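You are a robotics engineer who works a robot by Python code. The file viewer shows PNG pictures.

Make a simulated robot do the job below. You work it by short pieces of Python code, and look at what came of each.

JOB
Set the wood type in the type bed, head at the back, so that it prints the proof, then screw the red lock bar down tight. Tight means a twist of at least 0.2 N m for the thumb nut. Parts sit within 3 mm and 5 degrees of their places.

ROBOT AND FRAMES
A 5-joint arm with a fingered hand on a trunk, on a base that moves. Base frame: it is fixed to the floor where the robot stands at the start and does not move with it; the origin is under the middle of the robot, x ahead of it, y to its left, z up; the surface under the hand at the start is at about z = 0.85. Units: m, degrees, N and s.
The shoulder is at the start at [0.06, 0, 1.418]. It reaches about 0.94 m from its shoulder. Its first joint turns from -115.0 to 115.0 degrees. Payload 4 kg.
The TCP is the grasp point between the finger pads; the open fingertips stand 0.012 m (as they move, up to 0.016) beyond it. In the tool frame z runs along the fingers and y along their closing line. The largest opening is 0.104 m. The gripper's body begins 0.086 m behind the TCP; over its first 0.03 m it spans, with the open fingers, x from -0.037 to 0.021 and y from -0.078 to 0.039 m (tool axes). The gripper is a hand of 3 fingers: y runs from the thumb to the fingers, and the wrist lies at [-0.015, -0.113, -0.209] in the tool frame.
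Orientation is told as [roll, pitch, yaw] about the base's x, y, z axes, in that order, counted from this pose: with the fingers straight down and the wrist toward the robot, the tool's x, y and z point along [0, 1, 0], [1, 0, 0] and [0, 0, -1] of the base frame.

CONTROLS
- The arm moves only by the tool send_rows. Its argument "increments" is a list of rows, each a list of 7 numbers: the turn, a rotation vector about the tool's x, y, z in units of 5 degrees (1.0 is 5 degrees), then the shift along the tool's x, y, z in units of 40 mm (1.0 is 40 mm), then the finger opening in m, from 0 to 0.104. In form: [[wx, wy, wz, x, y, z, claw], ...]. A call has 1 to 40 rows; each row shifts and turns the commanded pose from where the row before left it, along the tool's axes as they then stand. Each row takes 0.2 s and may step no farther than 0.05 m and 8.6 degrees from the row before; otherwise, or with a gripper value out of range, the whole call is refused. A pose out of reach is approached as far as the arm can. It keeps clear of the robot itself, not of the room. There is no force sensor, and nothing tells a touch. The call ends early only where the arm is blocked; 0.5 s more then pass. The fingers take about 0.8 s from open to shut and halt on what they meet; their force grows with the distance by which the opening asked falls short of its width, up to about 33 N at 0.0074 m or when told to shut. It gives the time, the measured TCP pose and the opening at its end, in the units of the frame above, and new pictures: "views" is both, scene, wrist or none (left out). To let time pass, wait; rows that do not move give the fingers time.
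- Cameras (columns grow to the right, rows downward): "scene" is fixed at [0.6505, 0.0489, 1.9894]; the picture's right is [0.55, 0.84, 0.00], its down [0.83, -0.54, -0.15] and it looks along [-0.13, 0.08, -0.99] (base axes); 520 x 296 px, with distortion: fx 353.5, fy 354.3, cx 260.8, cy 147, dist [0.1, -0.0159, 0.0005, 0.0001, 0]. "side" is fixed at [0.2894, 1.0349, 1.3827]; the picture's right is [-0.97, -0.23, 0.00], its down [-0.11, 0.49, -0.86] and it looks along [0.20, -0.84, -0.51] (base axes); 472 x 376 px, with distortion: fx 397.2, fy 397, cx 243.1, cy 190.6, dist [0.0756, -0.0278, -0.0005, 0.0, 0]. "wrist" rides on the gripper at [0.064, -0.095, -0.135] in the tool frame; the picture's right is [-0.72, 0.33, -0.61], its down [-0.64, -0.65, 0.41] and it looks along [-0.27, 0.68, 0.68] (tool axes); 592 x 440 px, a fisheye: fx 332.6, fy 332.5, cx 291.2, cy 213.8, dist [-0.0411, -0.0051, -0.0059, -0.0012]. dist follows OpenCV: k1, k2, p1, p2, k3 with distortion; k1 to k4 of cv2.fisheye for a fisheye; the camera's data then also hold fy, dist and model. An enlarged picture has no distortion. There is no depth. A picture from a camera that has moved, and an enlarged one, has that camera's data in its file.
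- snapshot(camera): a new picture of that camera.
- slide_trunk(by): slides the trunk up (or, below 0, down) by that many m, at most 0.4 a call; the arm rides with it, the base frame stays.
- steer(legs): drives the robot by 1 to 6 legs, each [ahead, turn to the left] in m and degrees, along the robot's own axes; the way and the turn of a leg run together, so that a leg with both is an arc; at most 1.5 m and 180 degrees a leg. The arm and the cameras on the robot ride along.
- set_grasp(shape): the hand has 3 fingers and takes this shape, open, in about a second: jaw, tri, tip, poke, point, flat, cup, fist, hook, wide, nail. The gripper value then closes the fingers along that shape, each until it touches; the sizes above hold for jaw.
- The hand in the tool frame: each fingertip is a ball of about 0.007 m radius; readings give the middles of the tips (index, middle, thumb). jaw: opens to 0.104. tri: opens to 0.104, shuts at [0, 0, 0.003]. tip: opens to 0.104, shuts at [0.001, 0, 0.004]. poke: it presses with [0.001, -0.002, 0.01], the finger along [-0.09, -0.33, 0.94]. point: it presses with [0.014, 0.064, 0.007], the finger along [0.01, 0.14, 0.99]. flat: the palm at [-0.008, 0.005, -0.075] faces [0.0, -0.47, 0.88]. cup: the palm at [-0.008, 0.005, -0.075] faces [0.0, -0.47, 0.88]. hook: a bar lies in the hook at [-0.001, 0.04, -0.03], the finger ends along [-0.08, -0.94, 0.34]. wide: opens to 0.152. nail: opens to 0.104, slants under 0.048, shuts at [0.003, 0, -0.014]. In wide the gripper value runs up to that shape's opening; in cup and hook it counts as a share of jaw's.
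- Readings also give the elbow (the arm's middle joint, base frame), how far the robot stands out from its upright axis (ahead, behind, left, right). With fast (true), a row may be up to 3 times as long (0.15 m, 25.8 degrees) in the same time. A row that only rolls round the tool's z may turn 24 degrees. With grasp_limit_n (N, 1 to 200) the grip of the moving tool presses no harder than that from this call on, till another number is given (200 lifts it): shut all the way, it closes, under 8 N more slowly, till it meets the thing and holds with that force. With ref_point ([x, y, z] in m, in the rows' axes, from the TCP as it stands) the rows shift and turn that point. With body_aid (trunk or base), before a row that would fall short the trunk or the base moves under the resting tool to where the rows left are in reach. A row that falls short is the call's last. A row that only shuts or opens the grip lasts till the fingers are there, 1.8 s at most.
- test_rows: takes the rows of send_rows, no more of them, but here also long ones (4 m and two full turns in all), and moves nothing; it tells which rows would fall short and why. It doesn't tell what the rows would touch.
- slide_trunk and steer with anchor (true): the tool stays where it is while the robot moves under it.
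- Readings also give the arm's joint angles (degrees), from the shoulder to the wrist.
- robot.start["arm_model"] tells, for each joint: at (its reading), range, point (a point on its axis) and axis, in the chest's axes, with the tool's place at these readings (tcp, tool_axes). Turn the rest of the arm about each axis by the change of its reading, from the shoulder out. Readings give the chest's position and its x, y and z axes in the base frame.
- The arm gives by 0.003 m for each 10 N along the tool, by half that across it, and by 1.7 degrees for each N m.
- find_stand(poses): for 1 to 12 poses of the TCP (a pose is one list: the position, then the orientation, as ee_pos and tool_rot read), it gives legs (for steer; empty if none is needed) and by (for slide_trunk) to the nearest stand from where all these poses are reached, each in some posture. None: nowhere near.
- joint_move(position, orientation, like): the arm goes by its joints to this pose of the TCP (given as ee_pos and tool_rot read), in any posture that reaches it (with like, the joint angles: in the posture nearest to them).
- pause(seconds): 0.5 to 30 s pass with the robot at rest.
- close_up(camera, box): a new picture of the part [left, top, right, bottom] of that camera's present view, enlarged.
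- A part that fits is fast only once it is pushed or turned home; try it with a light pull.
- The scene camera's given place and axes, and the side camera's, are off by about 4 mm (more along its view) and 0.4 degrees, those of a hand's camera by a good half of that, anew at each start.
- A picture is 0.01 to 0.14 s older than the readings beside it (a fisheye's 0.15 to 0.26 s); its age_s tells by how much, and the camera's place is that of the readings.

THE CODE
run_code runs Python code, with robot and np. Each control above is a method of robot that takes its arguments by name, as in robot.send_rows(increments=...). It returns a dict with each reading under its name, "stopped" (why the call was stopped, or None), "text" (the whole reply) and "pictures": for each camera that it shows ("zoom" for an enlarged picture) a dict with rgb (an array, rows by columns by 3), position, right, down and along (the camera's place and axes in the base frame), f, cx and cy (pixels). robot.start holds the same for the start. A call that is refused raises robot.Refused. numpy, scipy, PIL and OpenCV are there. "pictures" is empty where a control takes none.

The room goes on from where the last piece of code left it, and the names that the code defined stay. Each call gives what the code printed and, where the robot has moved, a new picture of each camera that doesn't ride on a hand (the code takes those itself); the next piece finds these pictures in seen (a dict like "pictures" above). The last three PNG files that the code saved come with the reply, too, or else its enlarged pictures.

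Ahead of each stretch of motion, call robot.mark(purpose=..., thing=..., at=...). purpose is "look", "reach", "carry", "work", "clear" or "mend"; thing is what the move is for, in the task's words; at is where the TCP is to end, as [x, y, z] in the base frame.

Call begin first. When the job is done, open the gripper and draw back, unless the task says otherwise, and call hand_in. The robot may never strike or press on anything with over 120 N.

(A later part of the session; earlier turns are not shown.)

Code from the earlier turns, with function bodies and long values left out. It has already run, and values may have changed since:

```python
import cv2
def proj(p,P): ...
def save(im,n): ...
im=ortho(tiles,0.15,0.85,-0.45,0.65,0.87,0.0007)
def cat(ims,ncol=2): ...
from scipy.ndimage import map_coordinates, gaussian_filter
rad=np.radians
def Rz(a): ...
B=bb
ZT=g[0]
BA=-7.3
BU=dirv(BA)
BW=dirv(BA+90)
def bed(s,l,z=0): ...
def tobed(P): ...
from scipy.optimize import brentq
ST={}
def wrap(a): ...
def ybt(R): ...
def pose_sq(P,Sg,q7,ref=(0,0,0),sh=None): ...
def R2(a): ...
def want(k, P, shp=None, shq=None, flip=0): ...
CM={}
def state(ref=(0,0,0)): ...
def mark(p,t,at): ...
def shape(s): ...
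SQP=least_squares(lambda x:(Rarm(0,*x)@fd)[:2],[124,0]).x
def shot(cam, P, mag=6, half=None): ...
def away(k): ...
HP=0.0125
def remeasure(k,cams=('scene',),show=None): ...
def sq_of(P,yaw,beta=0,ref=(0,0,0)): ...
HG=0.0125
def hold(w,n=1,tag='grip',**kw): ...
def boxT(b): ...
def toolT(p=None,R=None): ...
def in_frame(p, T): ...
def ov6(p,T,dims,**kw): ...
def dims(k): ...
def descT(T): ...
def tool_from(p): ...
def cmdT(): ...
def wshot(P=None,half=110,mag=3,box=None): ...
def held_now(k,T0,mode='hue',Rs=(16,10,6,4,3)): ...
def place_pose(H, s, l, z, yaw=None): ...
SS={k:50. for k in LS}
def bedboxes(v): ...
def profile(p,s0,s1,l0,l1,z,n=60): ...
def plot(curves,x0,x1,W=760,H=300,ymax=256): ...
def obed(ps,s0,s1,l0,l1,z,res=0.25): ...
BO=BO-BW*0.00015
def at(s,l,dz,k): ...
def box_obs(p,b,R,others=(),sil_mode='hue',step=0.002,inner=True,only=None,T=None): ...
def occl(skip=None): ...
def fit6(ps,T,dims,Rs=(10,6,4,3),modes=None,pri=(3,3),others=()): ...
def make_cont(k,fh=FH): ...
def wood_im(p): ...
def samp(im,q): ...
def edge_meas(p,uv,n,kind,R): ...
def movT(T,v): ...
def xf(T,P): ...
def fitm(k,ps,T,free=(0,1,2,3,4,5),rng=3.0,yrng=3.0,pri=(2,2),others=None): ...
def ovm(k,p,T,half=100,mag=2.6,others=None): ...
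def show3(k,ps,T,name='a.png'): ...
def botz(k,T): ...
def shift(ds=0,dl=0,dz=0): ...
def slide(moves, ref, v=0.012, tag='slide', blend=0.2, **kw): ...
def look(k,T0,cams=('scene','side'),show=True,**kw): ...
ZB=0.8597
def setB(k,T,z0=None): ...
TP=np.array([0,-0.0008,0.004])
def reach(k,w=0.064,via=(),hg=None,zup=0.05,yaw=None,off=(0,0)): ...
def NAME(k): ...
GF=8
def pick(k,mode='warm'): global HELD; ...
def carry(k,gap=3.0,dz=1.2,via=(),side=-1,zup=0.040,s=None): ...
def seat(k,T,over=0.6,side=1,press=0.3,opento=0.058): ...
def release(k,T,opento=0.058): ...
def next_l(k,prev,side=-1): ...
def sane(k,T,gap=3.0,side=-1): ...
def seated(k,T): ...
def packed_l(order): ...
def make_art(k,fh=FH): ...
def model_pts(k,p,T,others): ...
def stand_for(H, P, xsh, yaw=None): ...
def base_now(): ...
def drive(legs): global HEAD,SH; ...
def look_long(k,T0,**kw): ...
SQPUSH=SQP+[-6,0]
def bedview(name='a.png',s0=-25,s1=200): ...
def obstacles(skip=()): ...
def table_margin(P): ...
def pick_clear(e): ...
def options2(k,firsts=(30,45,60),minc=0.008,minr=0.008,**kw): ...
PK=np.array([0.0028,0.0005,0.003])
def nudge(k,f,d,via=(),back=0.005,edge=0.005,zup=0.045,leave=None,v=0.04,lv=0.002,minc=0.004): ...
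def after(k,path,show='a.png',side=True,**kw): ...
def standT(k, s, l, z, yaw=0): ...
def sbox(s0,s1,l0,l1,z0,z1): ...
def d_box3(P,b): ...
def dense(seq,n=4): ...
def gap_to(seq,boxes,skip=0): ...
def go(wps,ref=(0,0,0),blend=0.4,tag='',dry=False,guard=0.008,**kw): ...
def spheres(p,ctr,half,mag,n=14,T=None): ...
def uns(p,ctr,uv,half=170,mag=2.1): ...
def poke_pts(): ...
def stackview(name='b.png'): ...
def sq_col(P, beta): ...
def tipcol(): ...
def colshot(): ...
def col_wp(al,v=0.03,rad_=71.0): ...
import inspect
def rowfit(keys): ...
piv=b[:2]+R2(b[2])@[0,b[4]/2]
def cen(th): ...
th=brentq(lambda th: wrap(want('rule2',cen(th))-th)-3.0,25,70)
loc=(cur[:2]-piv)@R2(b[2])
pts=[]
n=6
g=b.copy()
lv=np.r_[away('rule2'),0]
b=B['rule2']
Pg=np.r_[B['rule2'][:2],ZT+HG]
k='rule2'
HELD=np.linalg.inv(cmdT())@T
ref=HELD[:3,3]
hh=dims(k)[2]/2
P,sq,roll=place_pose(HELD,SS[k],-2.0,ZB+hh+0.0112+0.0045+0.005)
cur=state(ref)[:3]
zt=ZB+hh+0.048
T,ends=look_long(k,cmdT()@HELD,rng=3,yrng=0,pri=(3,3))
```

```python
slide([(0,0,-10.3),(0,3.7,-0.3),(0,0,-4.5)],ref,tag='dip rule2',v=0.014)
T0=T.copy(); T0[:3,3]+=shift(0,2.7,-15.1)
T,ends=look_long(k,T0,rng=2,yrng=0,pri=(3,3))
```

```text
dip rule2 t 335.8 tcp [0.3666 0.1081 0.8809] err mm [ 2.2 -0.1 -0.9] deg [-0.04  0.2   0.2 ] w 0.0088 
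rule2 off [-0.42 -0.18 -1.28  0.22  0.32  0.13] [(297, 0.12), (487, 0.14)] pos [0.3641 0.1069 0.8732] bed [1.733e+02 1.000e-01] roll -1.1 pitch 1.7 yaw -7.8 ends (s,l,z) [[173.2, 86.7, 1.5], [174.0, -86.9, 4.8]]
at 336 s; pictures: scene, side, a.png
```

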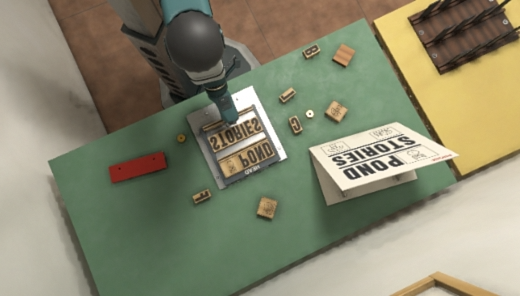

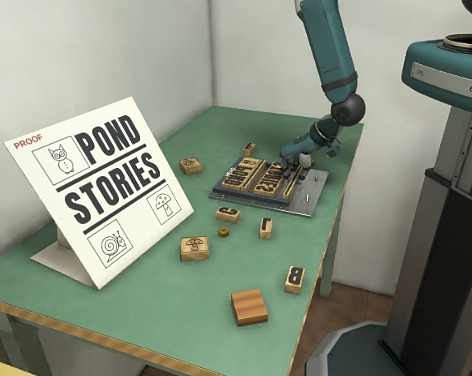

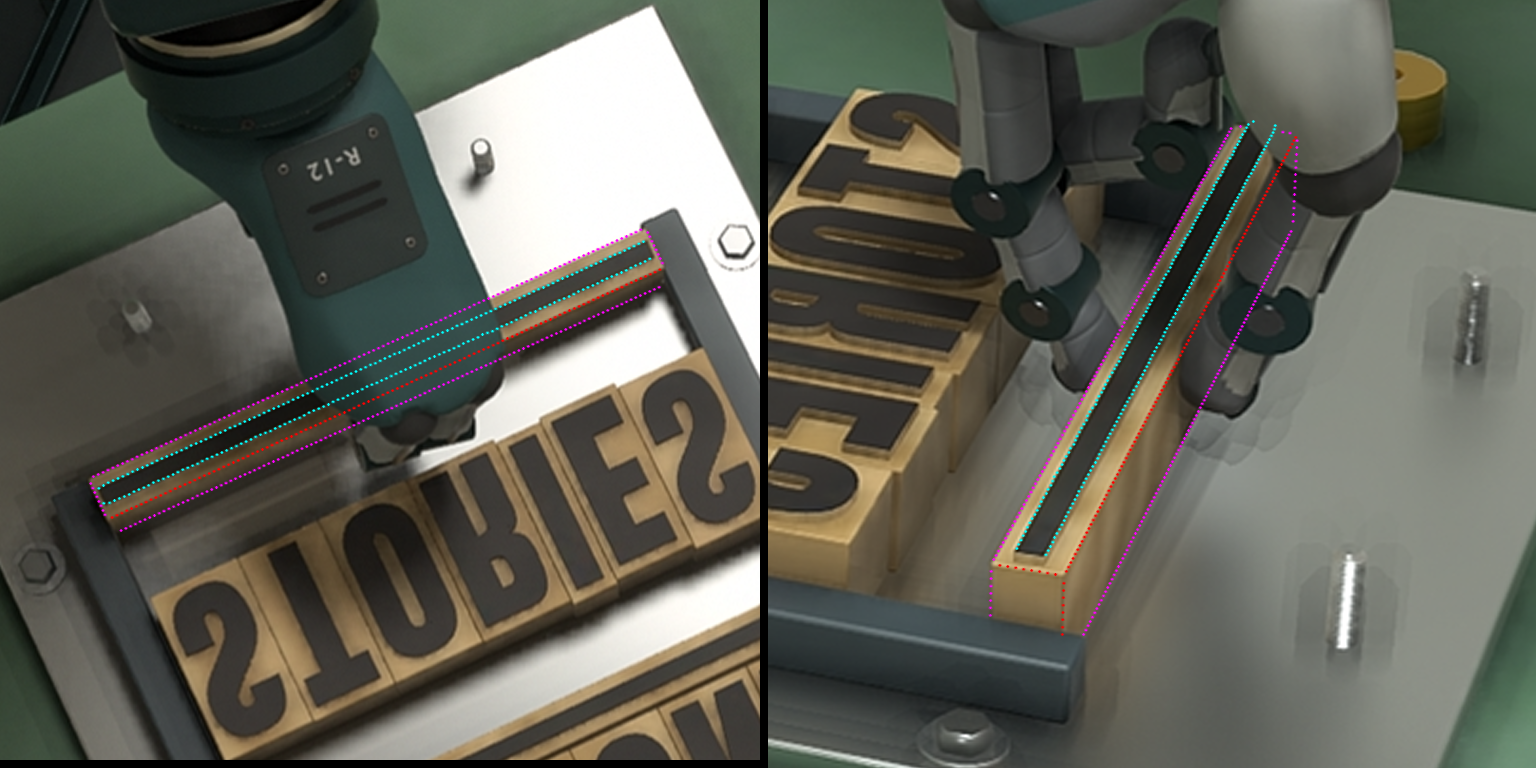

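```python
slide([(0,-0.4,-3.4)],ref,tag='seat rule2',v=0.014)
T0=T.copy(); T0[:3,3]=bed(173.4,0,ZB+hh); T0[:3,:3]=Rz(BA)
T,ends=look_long(k,T0,rng=1,yrng=0,pri=(2,2))
assert max(abs(e[2]) for e in ends)<1.3
release(k,T,opento=0.020)
print(SQPUSH,SQP,ybt(pose_sq(bed(150,0,ZB+0.01),*SQPUSH,PK)[1]),ybt(pose_sq(bed(150,0,ZB+0.01),*SQP,PK)[1]))
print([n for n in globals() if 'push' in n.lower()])
```

```text
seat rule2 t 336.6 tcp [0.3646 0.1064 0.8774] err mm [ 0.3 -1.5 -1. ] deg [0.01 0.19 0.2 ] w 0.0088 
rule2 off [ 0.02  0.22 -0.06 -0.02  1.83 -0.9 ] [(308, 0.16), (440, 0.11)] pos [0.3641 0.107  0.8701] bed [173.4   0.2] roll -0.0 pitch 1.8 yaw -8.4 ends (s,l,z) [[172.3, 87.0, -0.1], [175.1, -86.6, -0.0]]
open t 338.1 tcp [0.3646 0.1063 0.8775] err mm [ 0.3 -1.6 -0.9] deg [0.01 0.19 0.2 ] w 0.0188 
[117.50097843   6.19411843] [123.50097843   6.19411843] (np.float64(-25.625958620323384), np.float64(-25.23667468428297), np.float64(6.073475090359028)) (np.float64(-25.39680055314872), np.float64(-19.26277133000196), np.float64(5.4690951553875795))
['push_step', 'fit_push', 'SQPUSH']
at 338 s; pictures: scene, side, a.png
```

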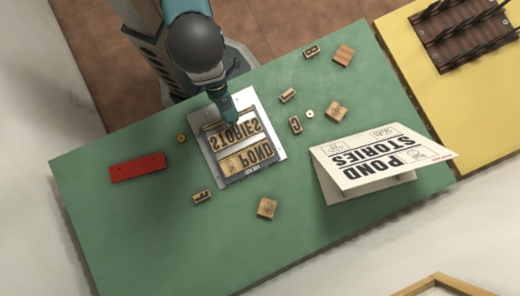

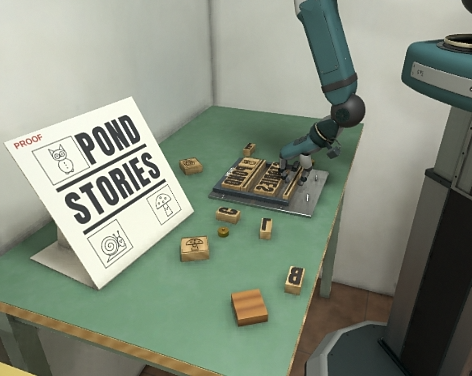

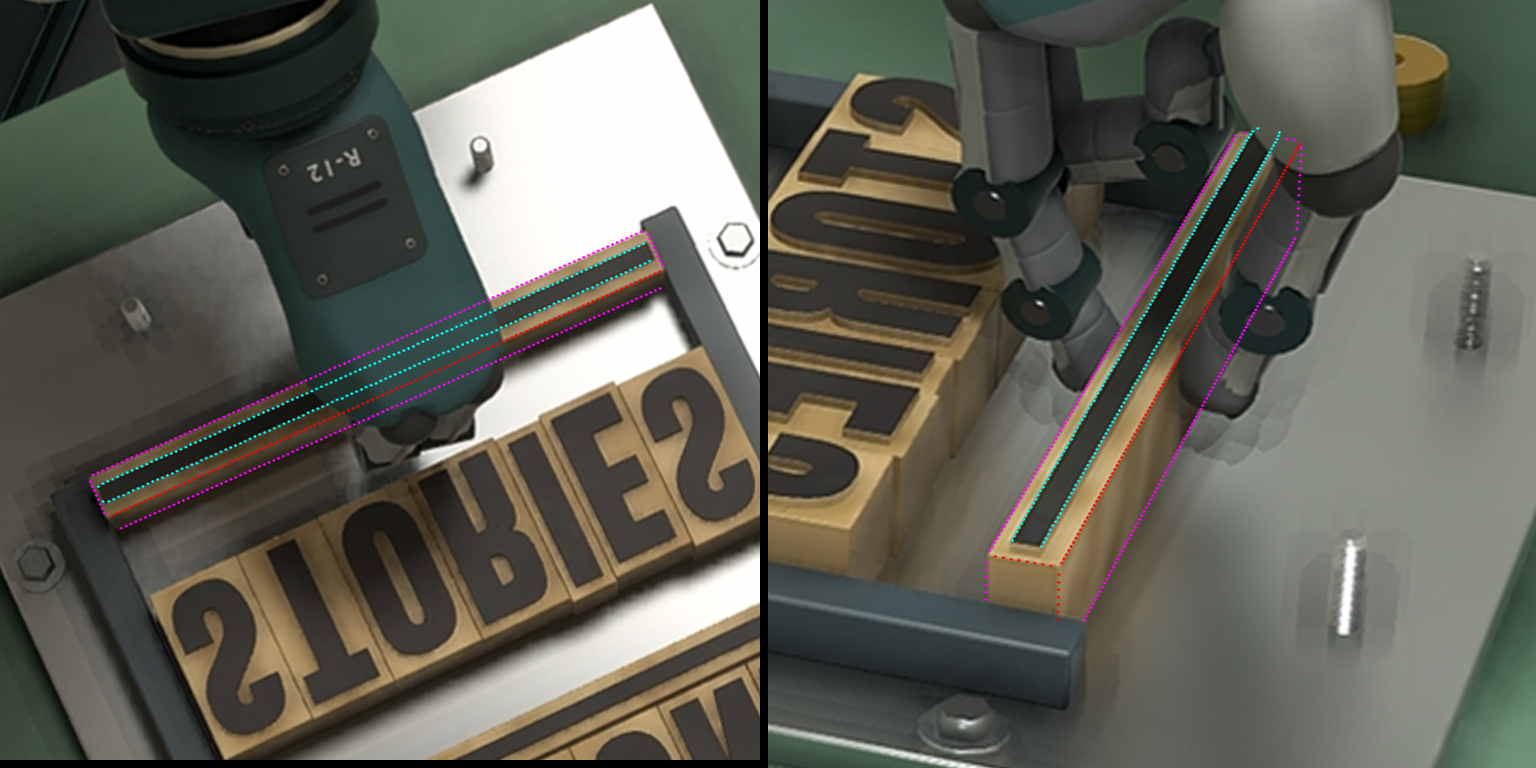

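```python
cur=state(TP)[:3]
mark('reach','rule, to push line two home',bed(193,0,ZB+0.0095))
go([(cur+[0,0,0.014],None,None,0.05),(cur+[0,0,0.034],None,None,0.1),(bed(185,0,ZB+0.062),SQP,None,0.1)],ref=TP,tag='up')
shape('poke'); CM['w']=0.104
go([(bed(194,0,ZB+0.035),SQPUSH,None,0.06),(bed(194,0,ZB+0.0095),None,None,0.04)],ref=PK,tag='behind rule2')
T,ends=look_long(k,T,free=(0,1,4,5),rng=1,yrng=0,pri=(2,2))
tipw=ST['p']+ST['R']@ST['tips'][0]; print(tobed(tipw),(tipw[2]-ZB)*1000)
```

```text
up t 340.4 tcp [0.3536 0.1081 0.9249] err mm [ 1.7 -0.1 -0.8] deg [ 0.13 -0.22  0.08] w 0.0193 
poke t 342.0 tcp [0.3535 0.1083 0.9248] err mm [ 1.6  0.1 -0.9] deg [0.1  0.13 0.21] w 0.0 
[[0.0004, 0.0108, 0.0057], [-0.0098, -0.0028, -0.0415], [0.0356, 0.0398, -0.0307]]
behind rule2 t 344.1 tcp [0.3393 0.1081 0.8828] err mm [-1.5  0.6 11.4] deg [-0.8  -1.8   0.36] w 0.0 
rule2 off [ 0.25 -0.34  0.    0.   -2.47  0.08] [(442, 0.17), (367, 0.15)] pos [0.3643 0.1066 0.8701] bed [ 1.731e+02 -1.000e-01] roll -0.0 pitch -0.6 yaw -8.4 ends (s,l,z) [[171.8, 86.7, -0.1], [174.3, -86.9, -0.0]]
[182.9528798   -5.54265331] 24.25042905395125
at 344 s; pictures: scene, side, a.png
```

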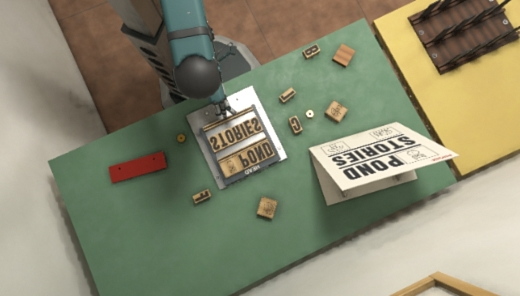

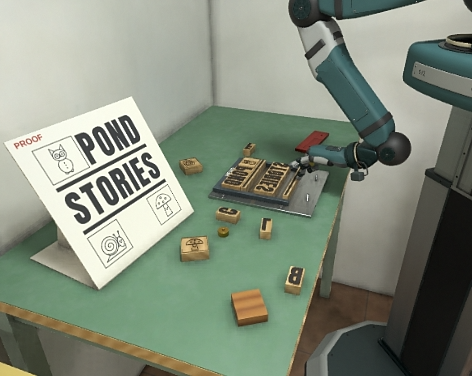

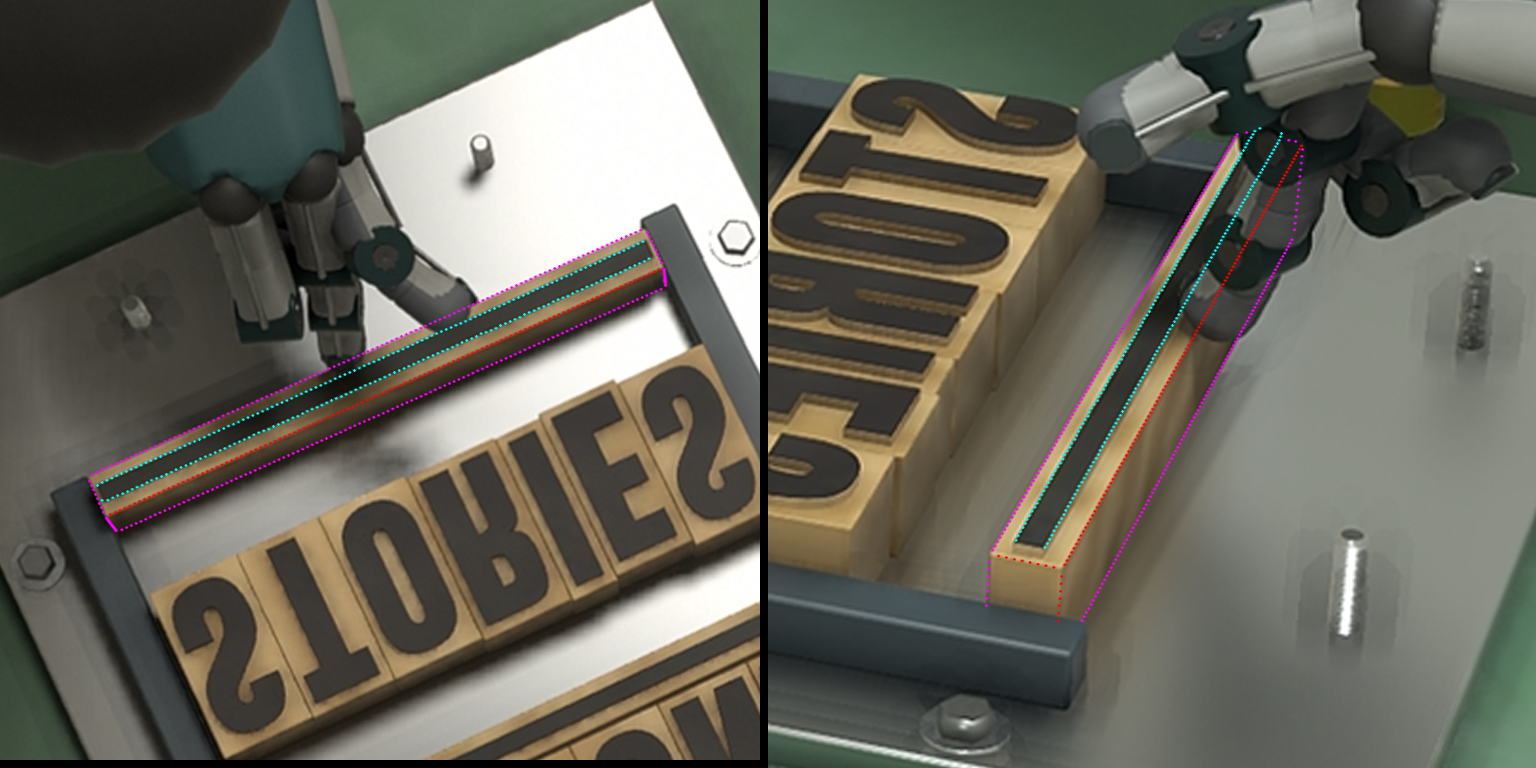

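```python
print(ST['tips'])
mark('mend','hand shape',bed(197,0,ZB+0.06))
go([(bed(199,0,ZB+0.026),None,None,0.04),(bed(199,0,ZB+0.062),SQP,None,0.08)],ref=PK,tag='up')
print(ST['tips'])
sd=shot('side',ST['p'],half=40); sc=shot('scene',bed(150,0,ZB+0.02),half=45); save(cat([sc['rgb'],sd['rgb']],2),'a.png')
```

```text
[[ 0.001   0.0143  0.0062]
 [-0.0089 -0.0046 -0.047 ]
 [ 0.036   0.0387 -0.0308]]
up t 346.0 tcp [0.3366 0.1082 0.9247] err mm [0.6 0.2 0.6] deg [ 0.01 -0.05  0.22] w 0.0 
[[ 0.0003  0.0108  0.0063]
 [-0.0089 -0.0046 -0.047 ]
 [ 0.036   0.0387 -0.0308]]
at 346 s; pictures: scene, side, a.png
```

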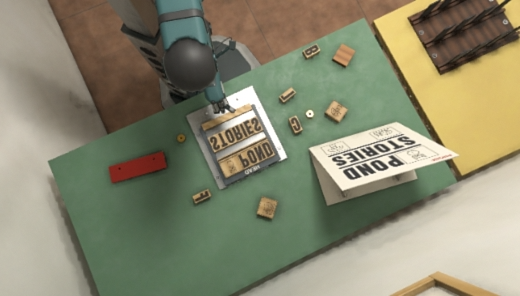

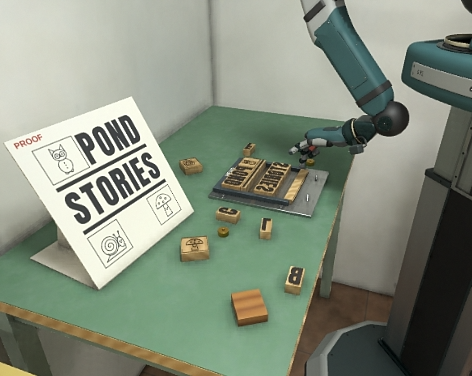

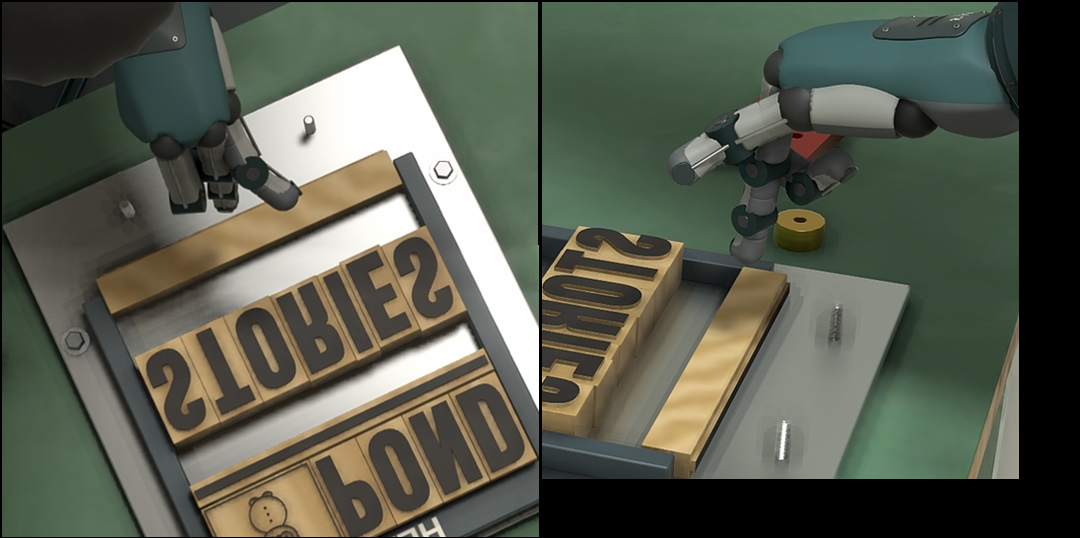

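```python
r=shape('tip'); CM['w']=0.104
tp=np.array(r['fingertips']); assert abs(tp[2,1]+0.056)<0.006 and abs(tp[0,1]-0.056)<0.006
r=shape('poke'); CM['w']=0.104
sc=shot('scene',bed(180,0,ZB+0.013),half=45); sd=shot('side',bed(180,0,ZB+0.013),half=45)
im=obed(sc,130,230,-105,105,ZB+0.013,0.15); save(im,'a.png'); save(sd['rgb'],'b.png'); print(im.shape)
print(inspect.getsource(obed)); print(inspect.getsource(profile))
```

```text
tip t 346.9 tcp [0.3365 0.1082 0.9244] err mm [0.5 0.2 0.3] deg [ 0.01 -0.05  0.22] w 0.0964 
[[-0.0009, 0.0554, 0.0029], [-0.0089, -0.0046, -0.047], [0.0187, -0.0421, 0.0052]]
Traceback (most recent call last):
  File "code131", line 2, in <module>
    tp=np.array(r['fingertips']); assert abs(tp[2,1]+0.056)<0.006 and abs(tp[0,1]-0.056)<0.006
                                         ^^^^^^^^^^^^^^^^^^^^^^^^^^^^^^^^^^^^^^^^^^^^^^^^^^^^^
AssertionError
at 347 s; pictures: scene, side
```

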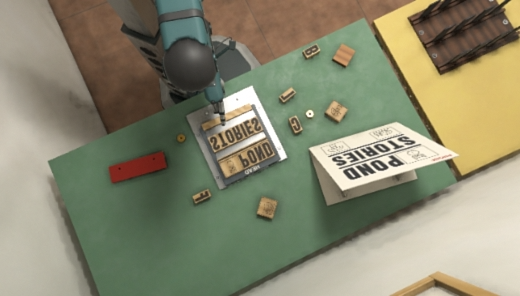

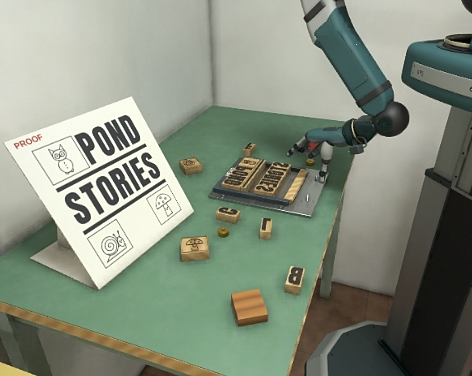

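```python
r=robot.snapshot(camera='side'); print(r.get('fingertips'))
tp=np.array(r['fingertips']); assert abs(tp[2,1]+0.056)<0.008 and abs(tp[2,0])<0.008
r=shape('poke'); CM['w']=0.104
r=robot.snapshot(camera='side'); print(r.get('fingertips'))
sc=shot('scene',bed(180,0,ZB+0.013),half=45); sd=shot('side',bed(180,0,ZB+0.013),half=45)
im=obed(sc,130,230,-105,105,ZB+0.013,0.15); save(im,'a.png'); save(sd['rgb'],'b.png'); print(im.shape)
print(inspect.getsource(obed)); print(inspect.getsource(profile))
```

```text
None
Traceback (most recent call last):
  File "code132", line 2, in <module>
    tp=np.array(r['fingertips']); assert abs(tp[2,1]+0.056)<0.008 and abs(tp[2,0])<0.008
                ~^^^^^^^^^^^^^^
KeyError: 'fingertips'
at 347 s; pictures: none, as the robot has not moved
```

```python
r=robot.pause(seconds=0.5); print(r.get('fingertips'))
tp=np.array(r['fingertips']); assert abs(tp[2,1]+0.056)<0.008 and abs(tp[2,0])<0.008
r=shape('poke'); CM['w']=0.104
sc=shot('scene',bed(180,0,ZB+0.013),half=45); sd=shot('side',bed(180,0,ZB+0.013),half=45)
im=obed(sc,130,230,-105,105,ZB+0.013,0.15); save(im,'a.png'); save(sd['rgb'],'b.png'); print(im.shape)
```

```text
[[-0.0004, 0.0576, 0.0021], [-0.0089, -0.0046, -0.047], [-0.0004, -0.0584, 0.0016]]
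poke t 349.2 tcp [0.3365 0.1082 0.9243] err mm [0.5 0.2 0.2] deg [ 0.01 -0.05  0.22] w 0.0 
[[0.0012, 0.0055, 0.0046], [-0.0091, -0.0038, -0.0414], [0.0131, 0.0016, -0.0381]]
(667, 1400, 3)
at 349 s; pictures: scene, side, a.png, b.png
```

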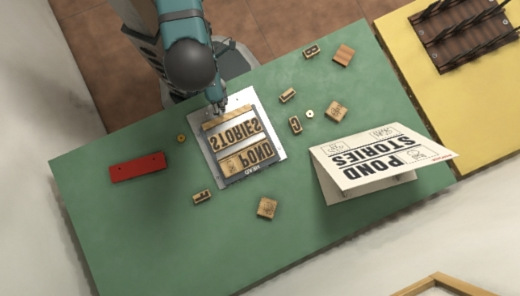

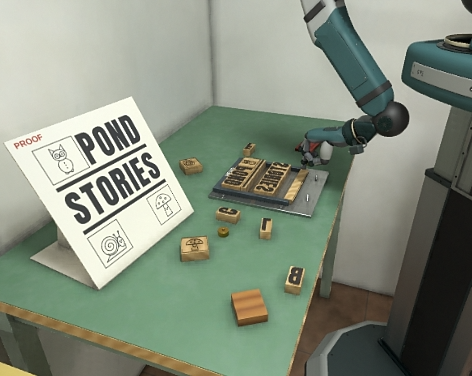

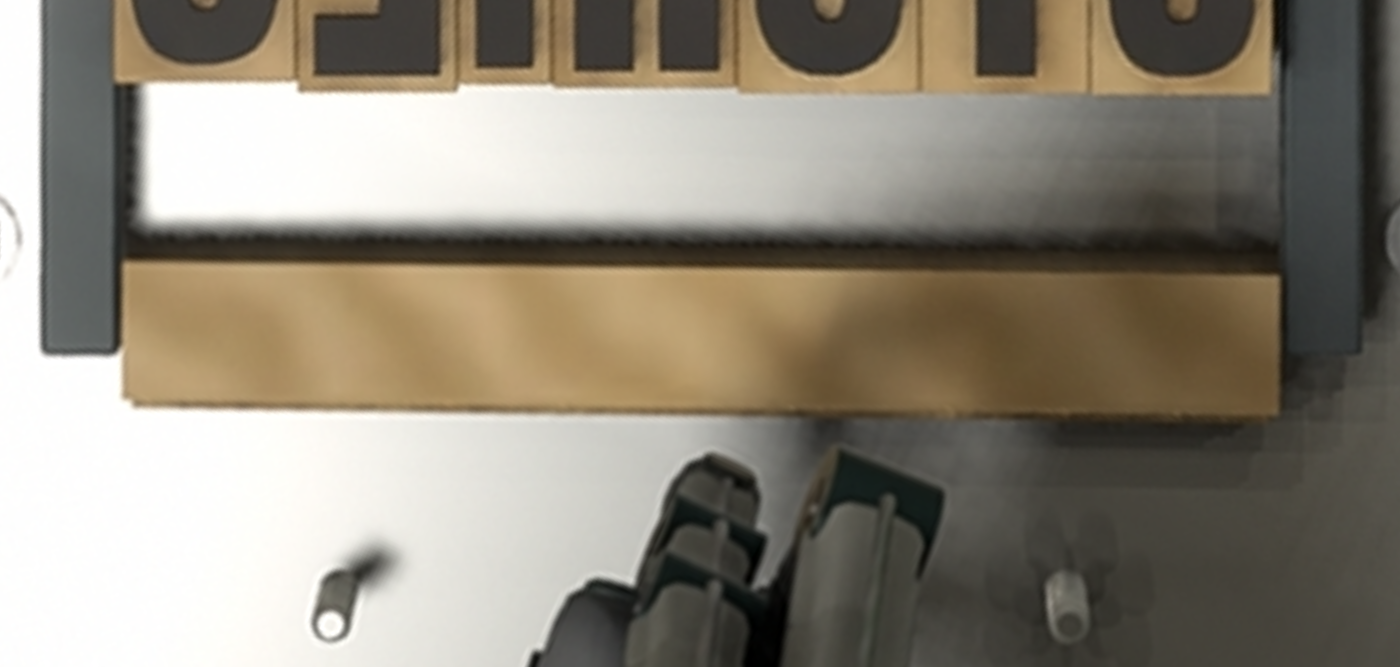

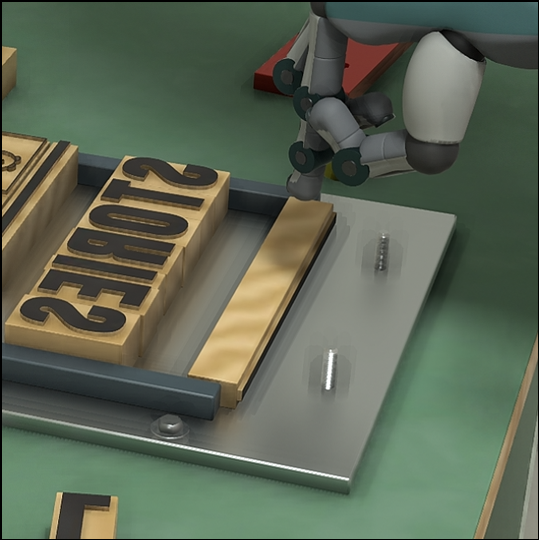

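```python
mark('mend','rule',bed(141,0,ZB+0.024))
go([(bed(205,0,ZB+0.035),SQPUSH,None,0.06),(bed(205,0,ZB+0.009),None,None,0.04)],ref=PK,tag='behind rule2')
tipw=ST['p']+ST['R']@ST['tips'][0]; print(tobed(tipw),(tipw[2]-ZB)*1000,ST['tips'].round(4).tolist())
assert abs((tipw[2]-ZB)*1000-9)<2.5 and abs(tobed(tipw)[0]-205)<3.5
go([(bed(176,0,ZB+0.009),None,None,0.03),(bed(169,0,ZB+0.009),None,None,0.015)],ref=PK,blend=0.2,tag='slide rule2')
tipw=ST['p']+ST['R']@ST['tips'][0]; print(tobed(tipw),(tipw[2]-ZB)*1000,ST['tips'].round(4).tolist())
sc=shot('scene',bed(150,0,ZB+0.013),half=45); sd=shot('side',bed(150,0,ZB+0.013),half=30)
im=obed(sc,50,200,-105,105,ZB+0.0208,0.25); save(cat([im,cv2.resize(sd['rgb'],None,fx=1.7,fy=1.7,interpolation=cv2.INTER_CUBIC)],2),'a.png')
```

```text
behind rule2 t 351.3 tcp [0.3309 0.1087 0.8704] err mm [ 1.  -0.2 -0.5] deg [0.13 0.2  0.24] w 0.0 
[203.39100604  -0.9675437 ] 8.345389466463349 [[0.0021, 0.0012, 0.0034], [-0.0096, -0.0034, -0.0474], [0.0058, -0.0031, -0.0401]]
slide rule2 t 353.3 tcp [0.3661 0.1044 0.8699] err mm [ 0.5  0.3 -1. ] deg [0.33 0.21 0.13] w 0.0 
[167.97159216  -0.52422348] 7.848938521830662 [[0.0021, 0.0012, 0.0034], [-0.0096, -0.0034, -0.0474], [0.0058, -0.0031, -0.0401]]
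at 353 s; pictures: scene, side, a.png
```

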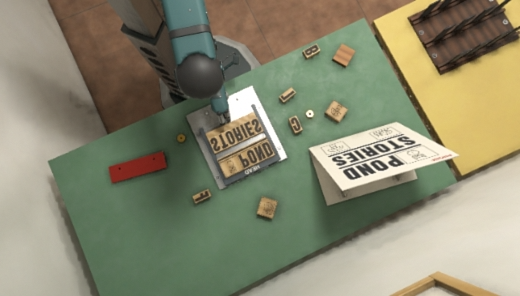

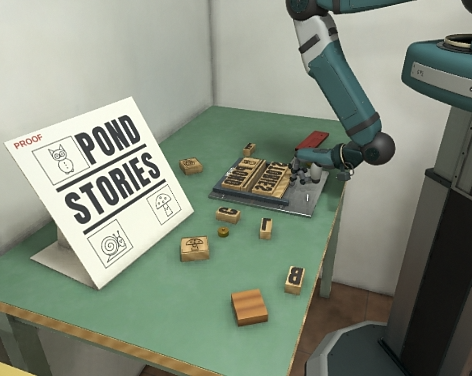

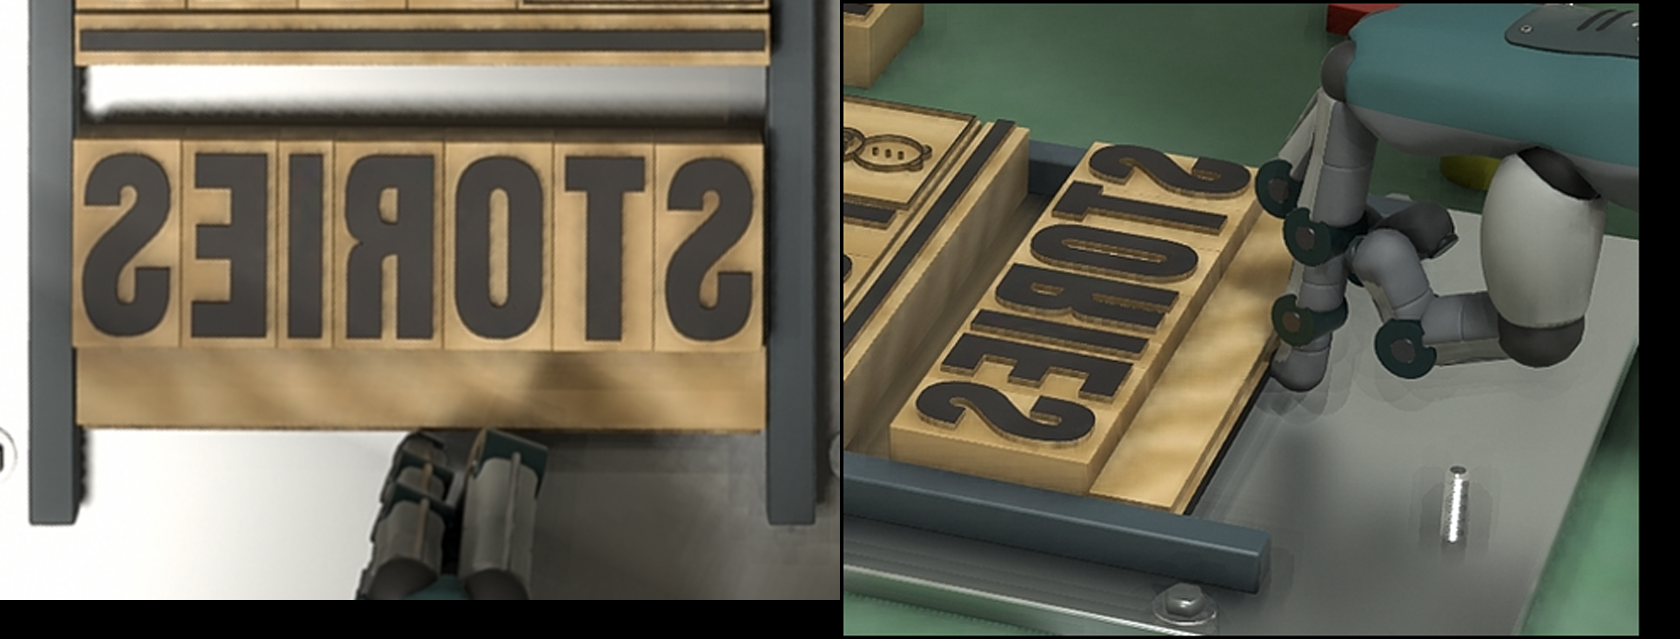

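```python
a_,b0,r_=22.8,7.8,7.0; pts=[]
for th in (10,20,30,45,60):
    t=rad(th); b_=max(b0-r_*t,0); Z_=a_*np.sin(t)+b_*np.cos(t)+r_*np.sin(t); D=(a_+r_)*np.cos(t)+(13-b_)*np.sin(t); w_=137.3-13*np.sin(t)-3*min(1,th/45)
    pts.append((w_+D+1.9,Z_+1.2))
pts+=[(pts[-1][0]-5,pts[-1][1]-0.5),(pts[-1][0]-8.5,pts[-1][1]-3)]
print(np.round(pts,1))
go([(bed(s_,0,ZB+z_/1000),None,None,0.016) for s_,z_ in pts],ref=PK,blend=0.2,tag='stand rule2')
tipw=ST['p']+ST['R']@ST['tips'][0]; print(tobed(tipw),(tipw[2]-ZB)*1000,ST['tips'].round(4).tolist())
def pushview(s=130):
    sc=shot('scene',bed(s-20,0,ZB+0.013),half=48); sd=shot('side',bed(s,0,ZB+0.013),half=30)
    im=obed(sc,-10,200,-105,105,ZB+0.0208,0.28); save(cat([im,cv2.resize(sd['rgb'],None,fx=2,fy=2,interpolation=cv2.INTER_CUBIC)],2),'a.png'); return sc,sd
pushview(135)
```

```text
[[166.7  12.9]
 [164.   16.4]
 [160.9  19.7]
 [155.6  23.9]
 [150.7  27.2]
 [145.7  26.7]
 [142.2  24.2]]
stand rule2 t 356.3 tcp [0.3926 0.1005 0.8846] err mm [ 0.4 -0.1 -1.6] deg [ 0.2  -0.05  0.05] w 0.0 
[143.66746053   0.1802612 ] 21.891476429860447 [[0.0024, -0.0015, 0.0029], [-0.0096, -0.0034, -0.0474], [0.0065, -0.0038, -0.0411]]
at 356 s; pictures: scene, side, a.png
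```

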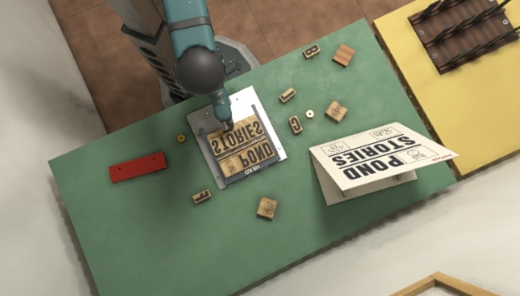

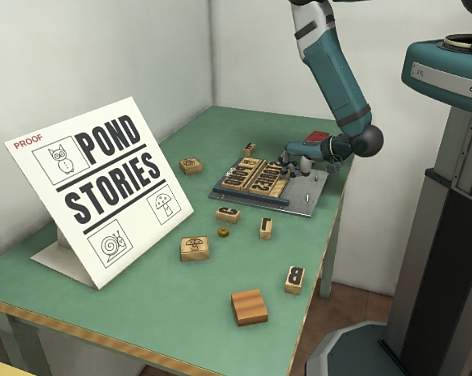

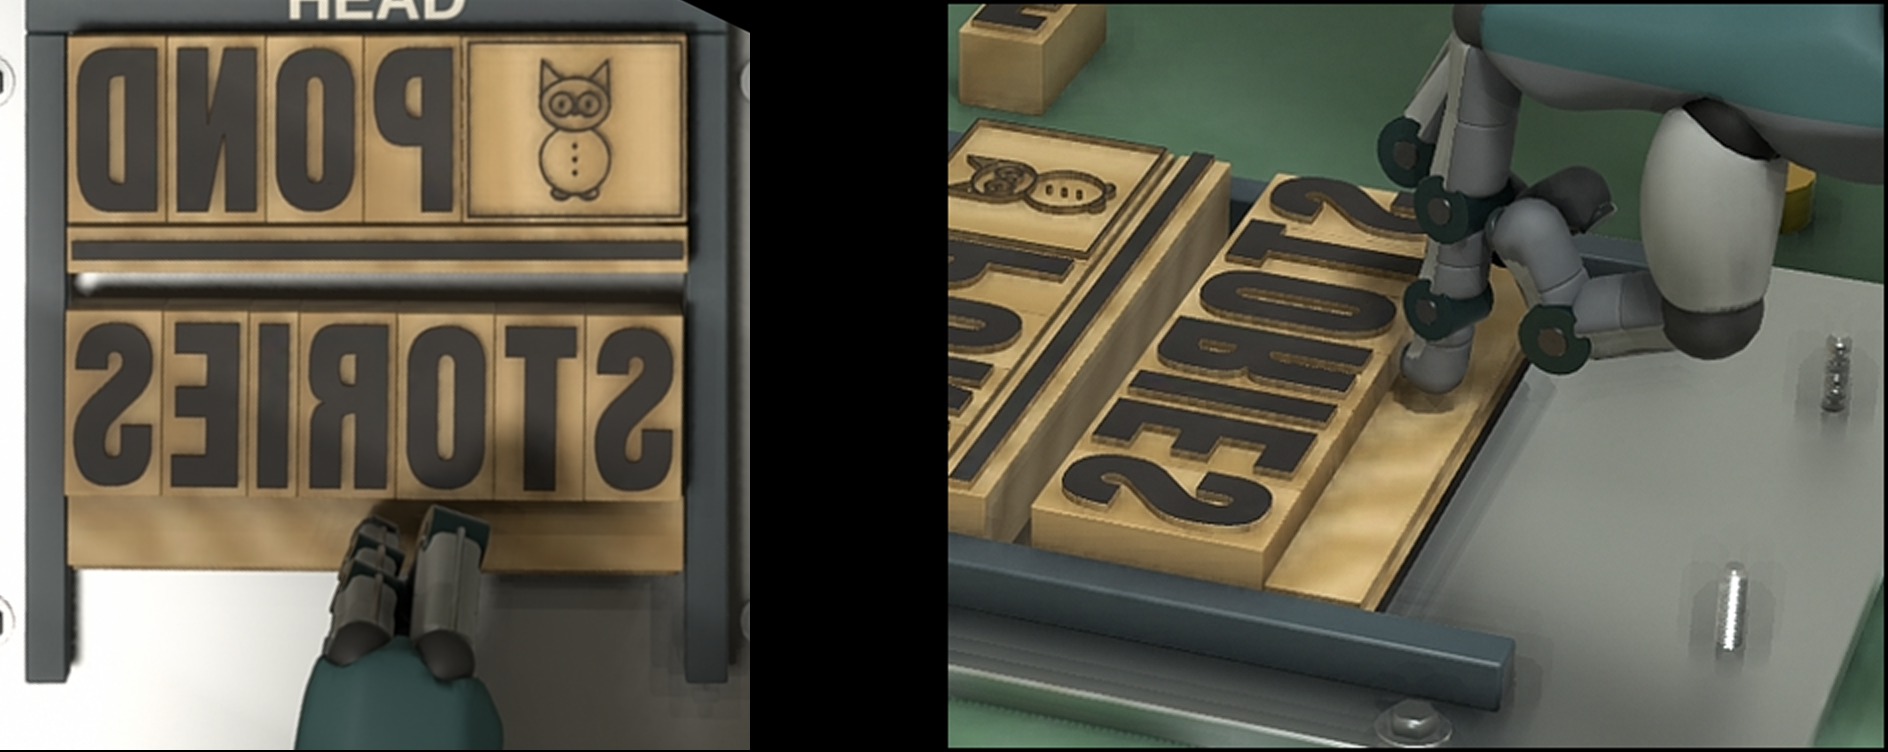

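```python
cur=state(PK)[:3]
mark('mend','rule',bed(160,0,ZB+0.0085))
go([(cur+shift(2,0,12),None,None,0.05),(bed(125,-8,ZB+0.062),SQP,None,0.08)],ref=PK,tag='up')
r=shape('tip'); CM['w']=0.104
TH=np.array([-0.0004,-0.058,0.0018])
SQT=sq_of(bed(160,0,ZB+0.0085),-14,-20,TH); print(SQT, ybt(pose_sq(bed(160,0,ZB+0.0085),*SQT,TH)[1]), tobed(state(TH)[:3]),state(TH)[2]-ZB)
go([(bed(166,0,ZB+0.03),SQT,None,0.06),(bed(166,0,ZB+0.0092),None,None,0.03)],ref=TH,tag='thumb behind')
def thumb():
    q=ST['p']+ST['R']@ST['tips'][2]; return np.r_[tobed(q),(q[2]-ZB)*1000].round(1)
print(thumb(),ST['tips'].round(4).tolist())
pushview(140)
```

```text
up t 357.9 tcp [0.4095 0.0896 0.9219] err mm [ 1.1 -0.7 -2.2] deg [-0.03 -0.14  0.26] w 0.0 
tip t 358.8 tcp [0.4095 0.0897 0.9217] err mm [ 1.1 -0.6 -2.4] deg [-0.03 -0.14  0.26] w 0.0955 
[[-0.0002, 0.0548, 0.0025], [-0.0096, -0.0034, -0.0474], [0.0, -0.0572, 0.0019]]
[122.85033513  -4.89963306] (np.float64(-13.999996986987087), np.float64(-19.999997444757966), np.float64(-4.379224688312316)) [178.76837104   6.21760994] 0.04354053513728895
thumb behind t 360.8 tcp [0.4235 0.0933 0.8887] err mm [-0.3  0.2 -1.7] deg [0.37 0.01 0.02] w 0.0999 
[166.7   0.6   6.9] [[-0.0002, 0.0536, 0.0046], [-0.0096, -0.0034, -0.0474], [-0.0001, -0.0586, 0.0023]]
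at 361 s; pictures: scene, side, a.png
```

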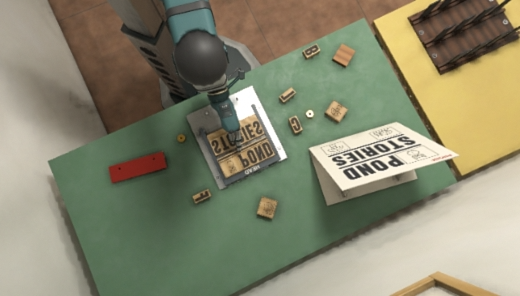

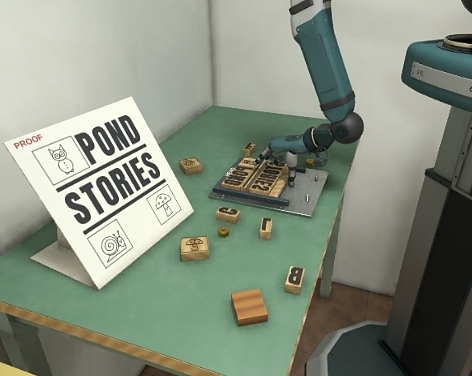

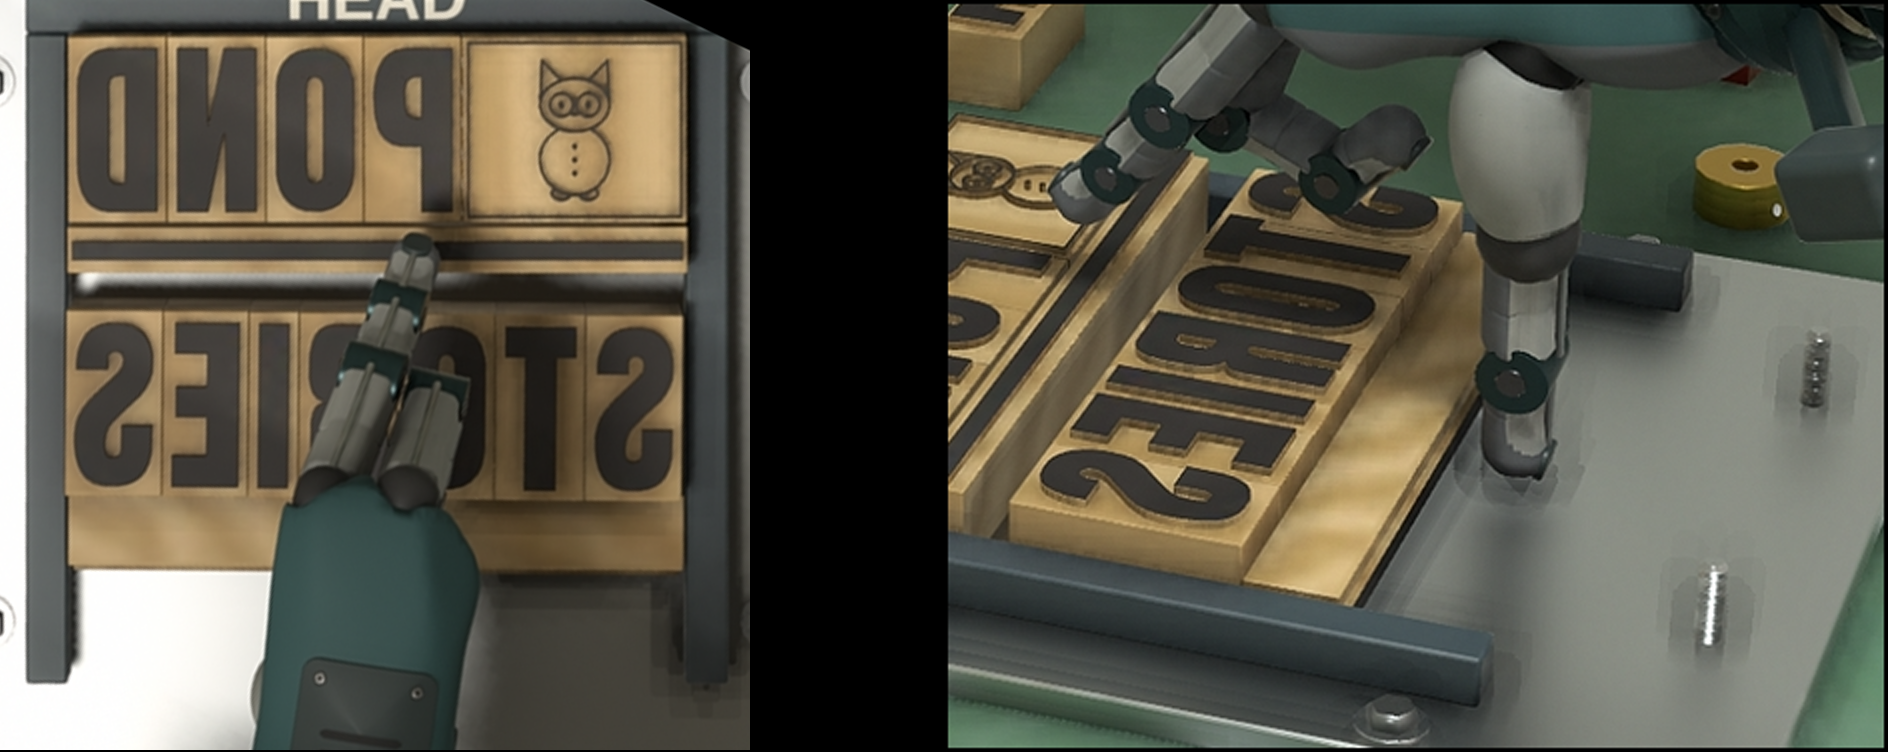

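```python
go([(bed(157.5,0,ZB+0.0097),None,None,0.015)],ref=TH,blend=0.2,tag='thumb on')
print(thumb(),ST['tips'].round(4).tolist())
sc,sd=pushview(140)
def sprof(p,l0,l1,s0,s1,z):
    ss=np.arange(s0,s1,0.05); ls=np.linspace(l0,l1,40); P=BO-BU*ss[:,None,None]/1000+BW*ls[None,:,None]/1000+[0,0,z]; uv=proj(p,P)
    return ss,np.stack([map_coordinates(p['rgb'][...,c].astype(float),[uv[...,1],uv[...,0]],order=1) for c in range(3)],-1).mean(1)
def sedges(p,l0,l1,s0,s1,z,th=6):
    from scipy.signal import find_peaks
    from scipy.ndimage import gaussian_filter1d
    ss,v=sprof(p,l0,l1,s0,s1,z); g=gaussian_filter1d(v[:,0],5,order=1)*20; i,_=find_peaks(np.abs(g),height=th); return [(round(ss[j],2),int(g[j])) for j in i]
for l0,l1 in ((40,55),(-66,-58)): print(sedges(sc,l0,l1,48,85,ZB+0.0208),sedges(sc,l0,l1,120,135,ZB+0.0208))
```

```text
thumb on t 361.9 tcp [0.4331 0.0927 0.8897] err mm [ 0.9  0.5 -1.2] deg [ 0.46 -0.01 -0.11] w 0.0999 
[158.8   1.5   8.4] [[-0.0002, 0.0536, 0.0046], [-0.0096, -0.0034, -0.0474], [0.0, -0.0601, 0.0012]]
[(np.float64(49.3), 78), (np.float64(52.05), -103), (np.float64(53.6), 95), (np.float64(57.05), -78), (np.float64(62.8), 107), (np.float64(66.25), -66), (np.float64(68.3), -40), (np.float64(72.0), 28), (np.float64(75.55), 83), (np.float64(78.45), -72)] [(np.float64(124.85), 91), (np.float64(127.25), -14)]
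[(np.float64(49.95), -66), (np.float64(51.05), 79), (np.float64(52.2), -84), (np.float64(53.55), 90), (np.float64(57.15), -65), (np.float64(62.85), 85), (np.float64(64.95), 9), (np.float64(66.3), -98), (np.float64(68.4), -8), (np.float64(73.15), 23), (np.float64(76.5), 39), (np.float64(82.1), -12)] [(np.float64(123.6), 12), (np.float64(128.3), -50), (np.float64(130.6), 6), (np.float64(132.3), 11), (np.float64(133.9), 6)]
at 362 s; pictures: scene, side, a.png
```

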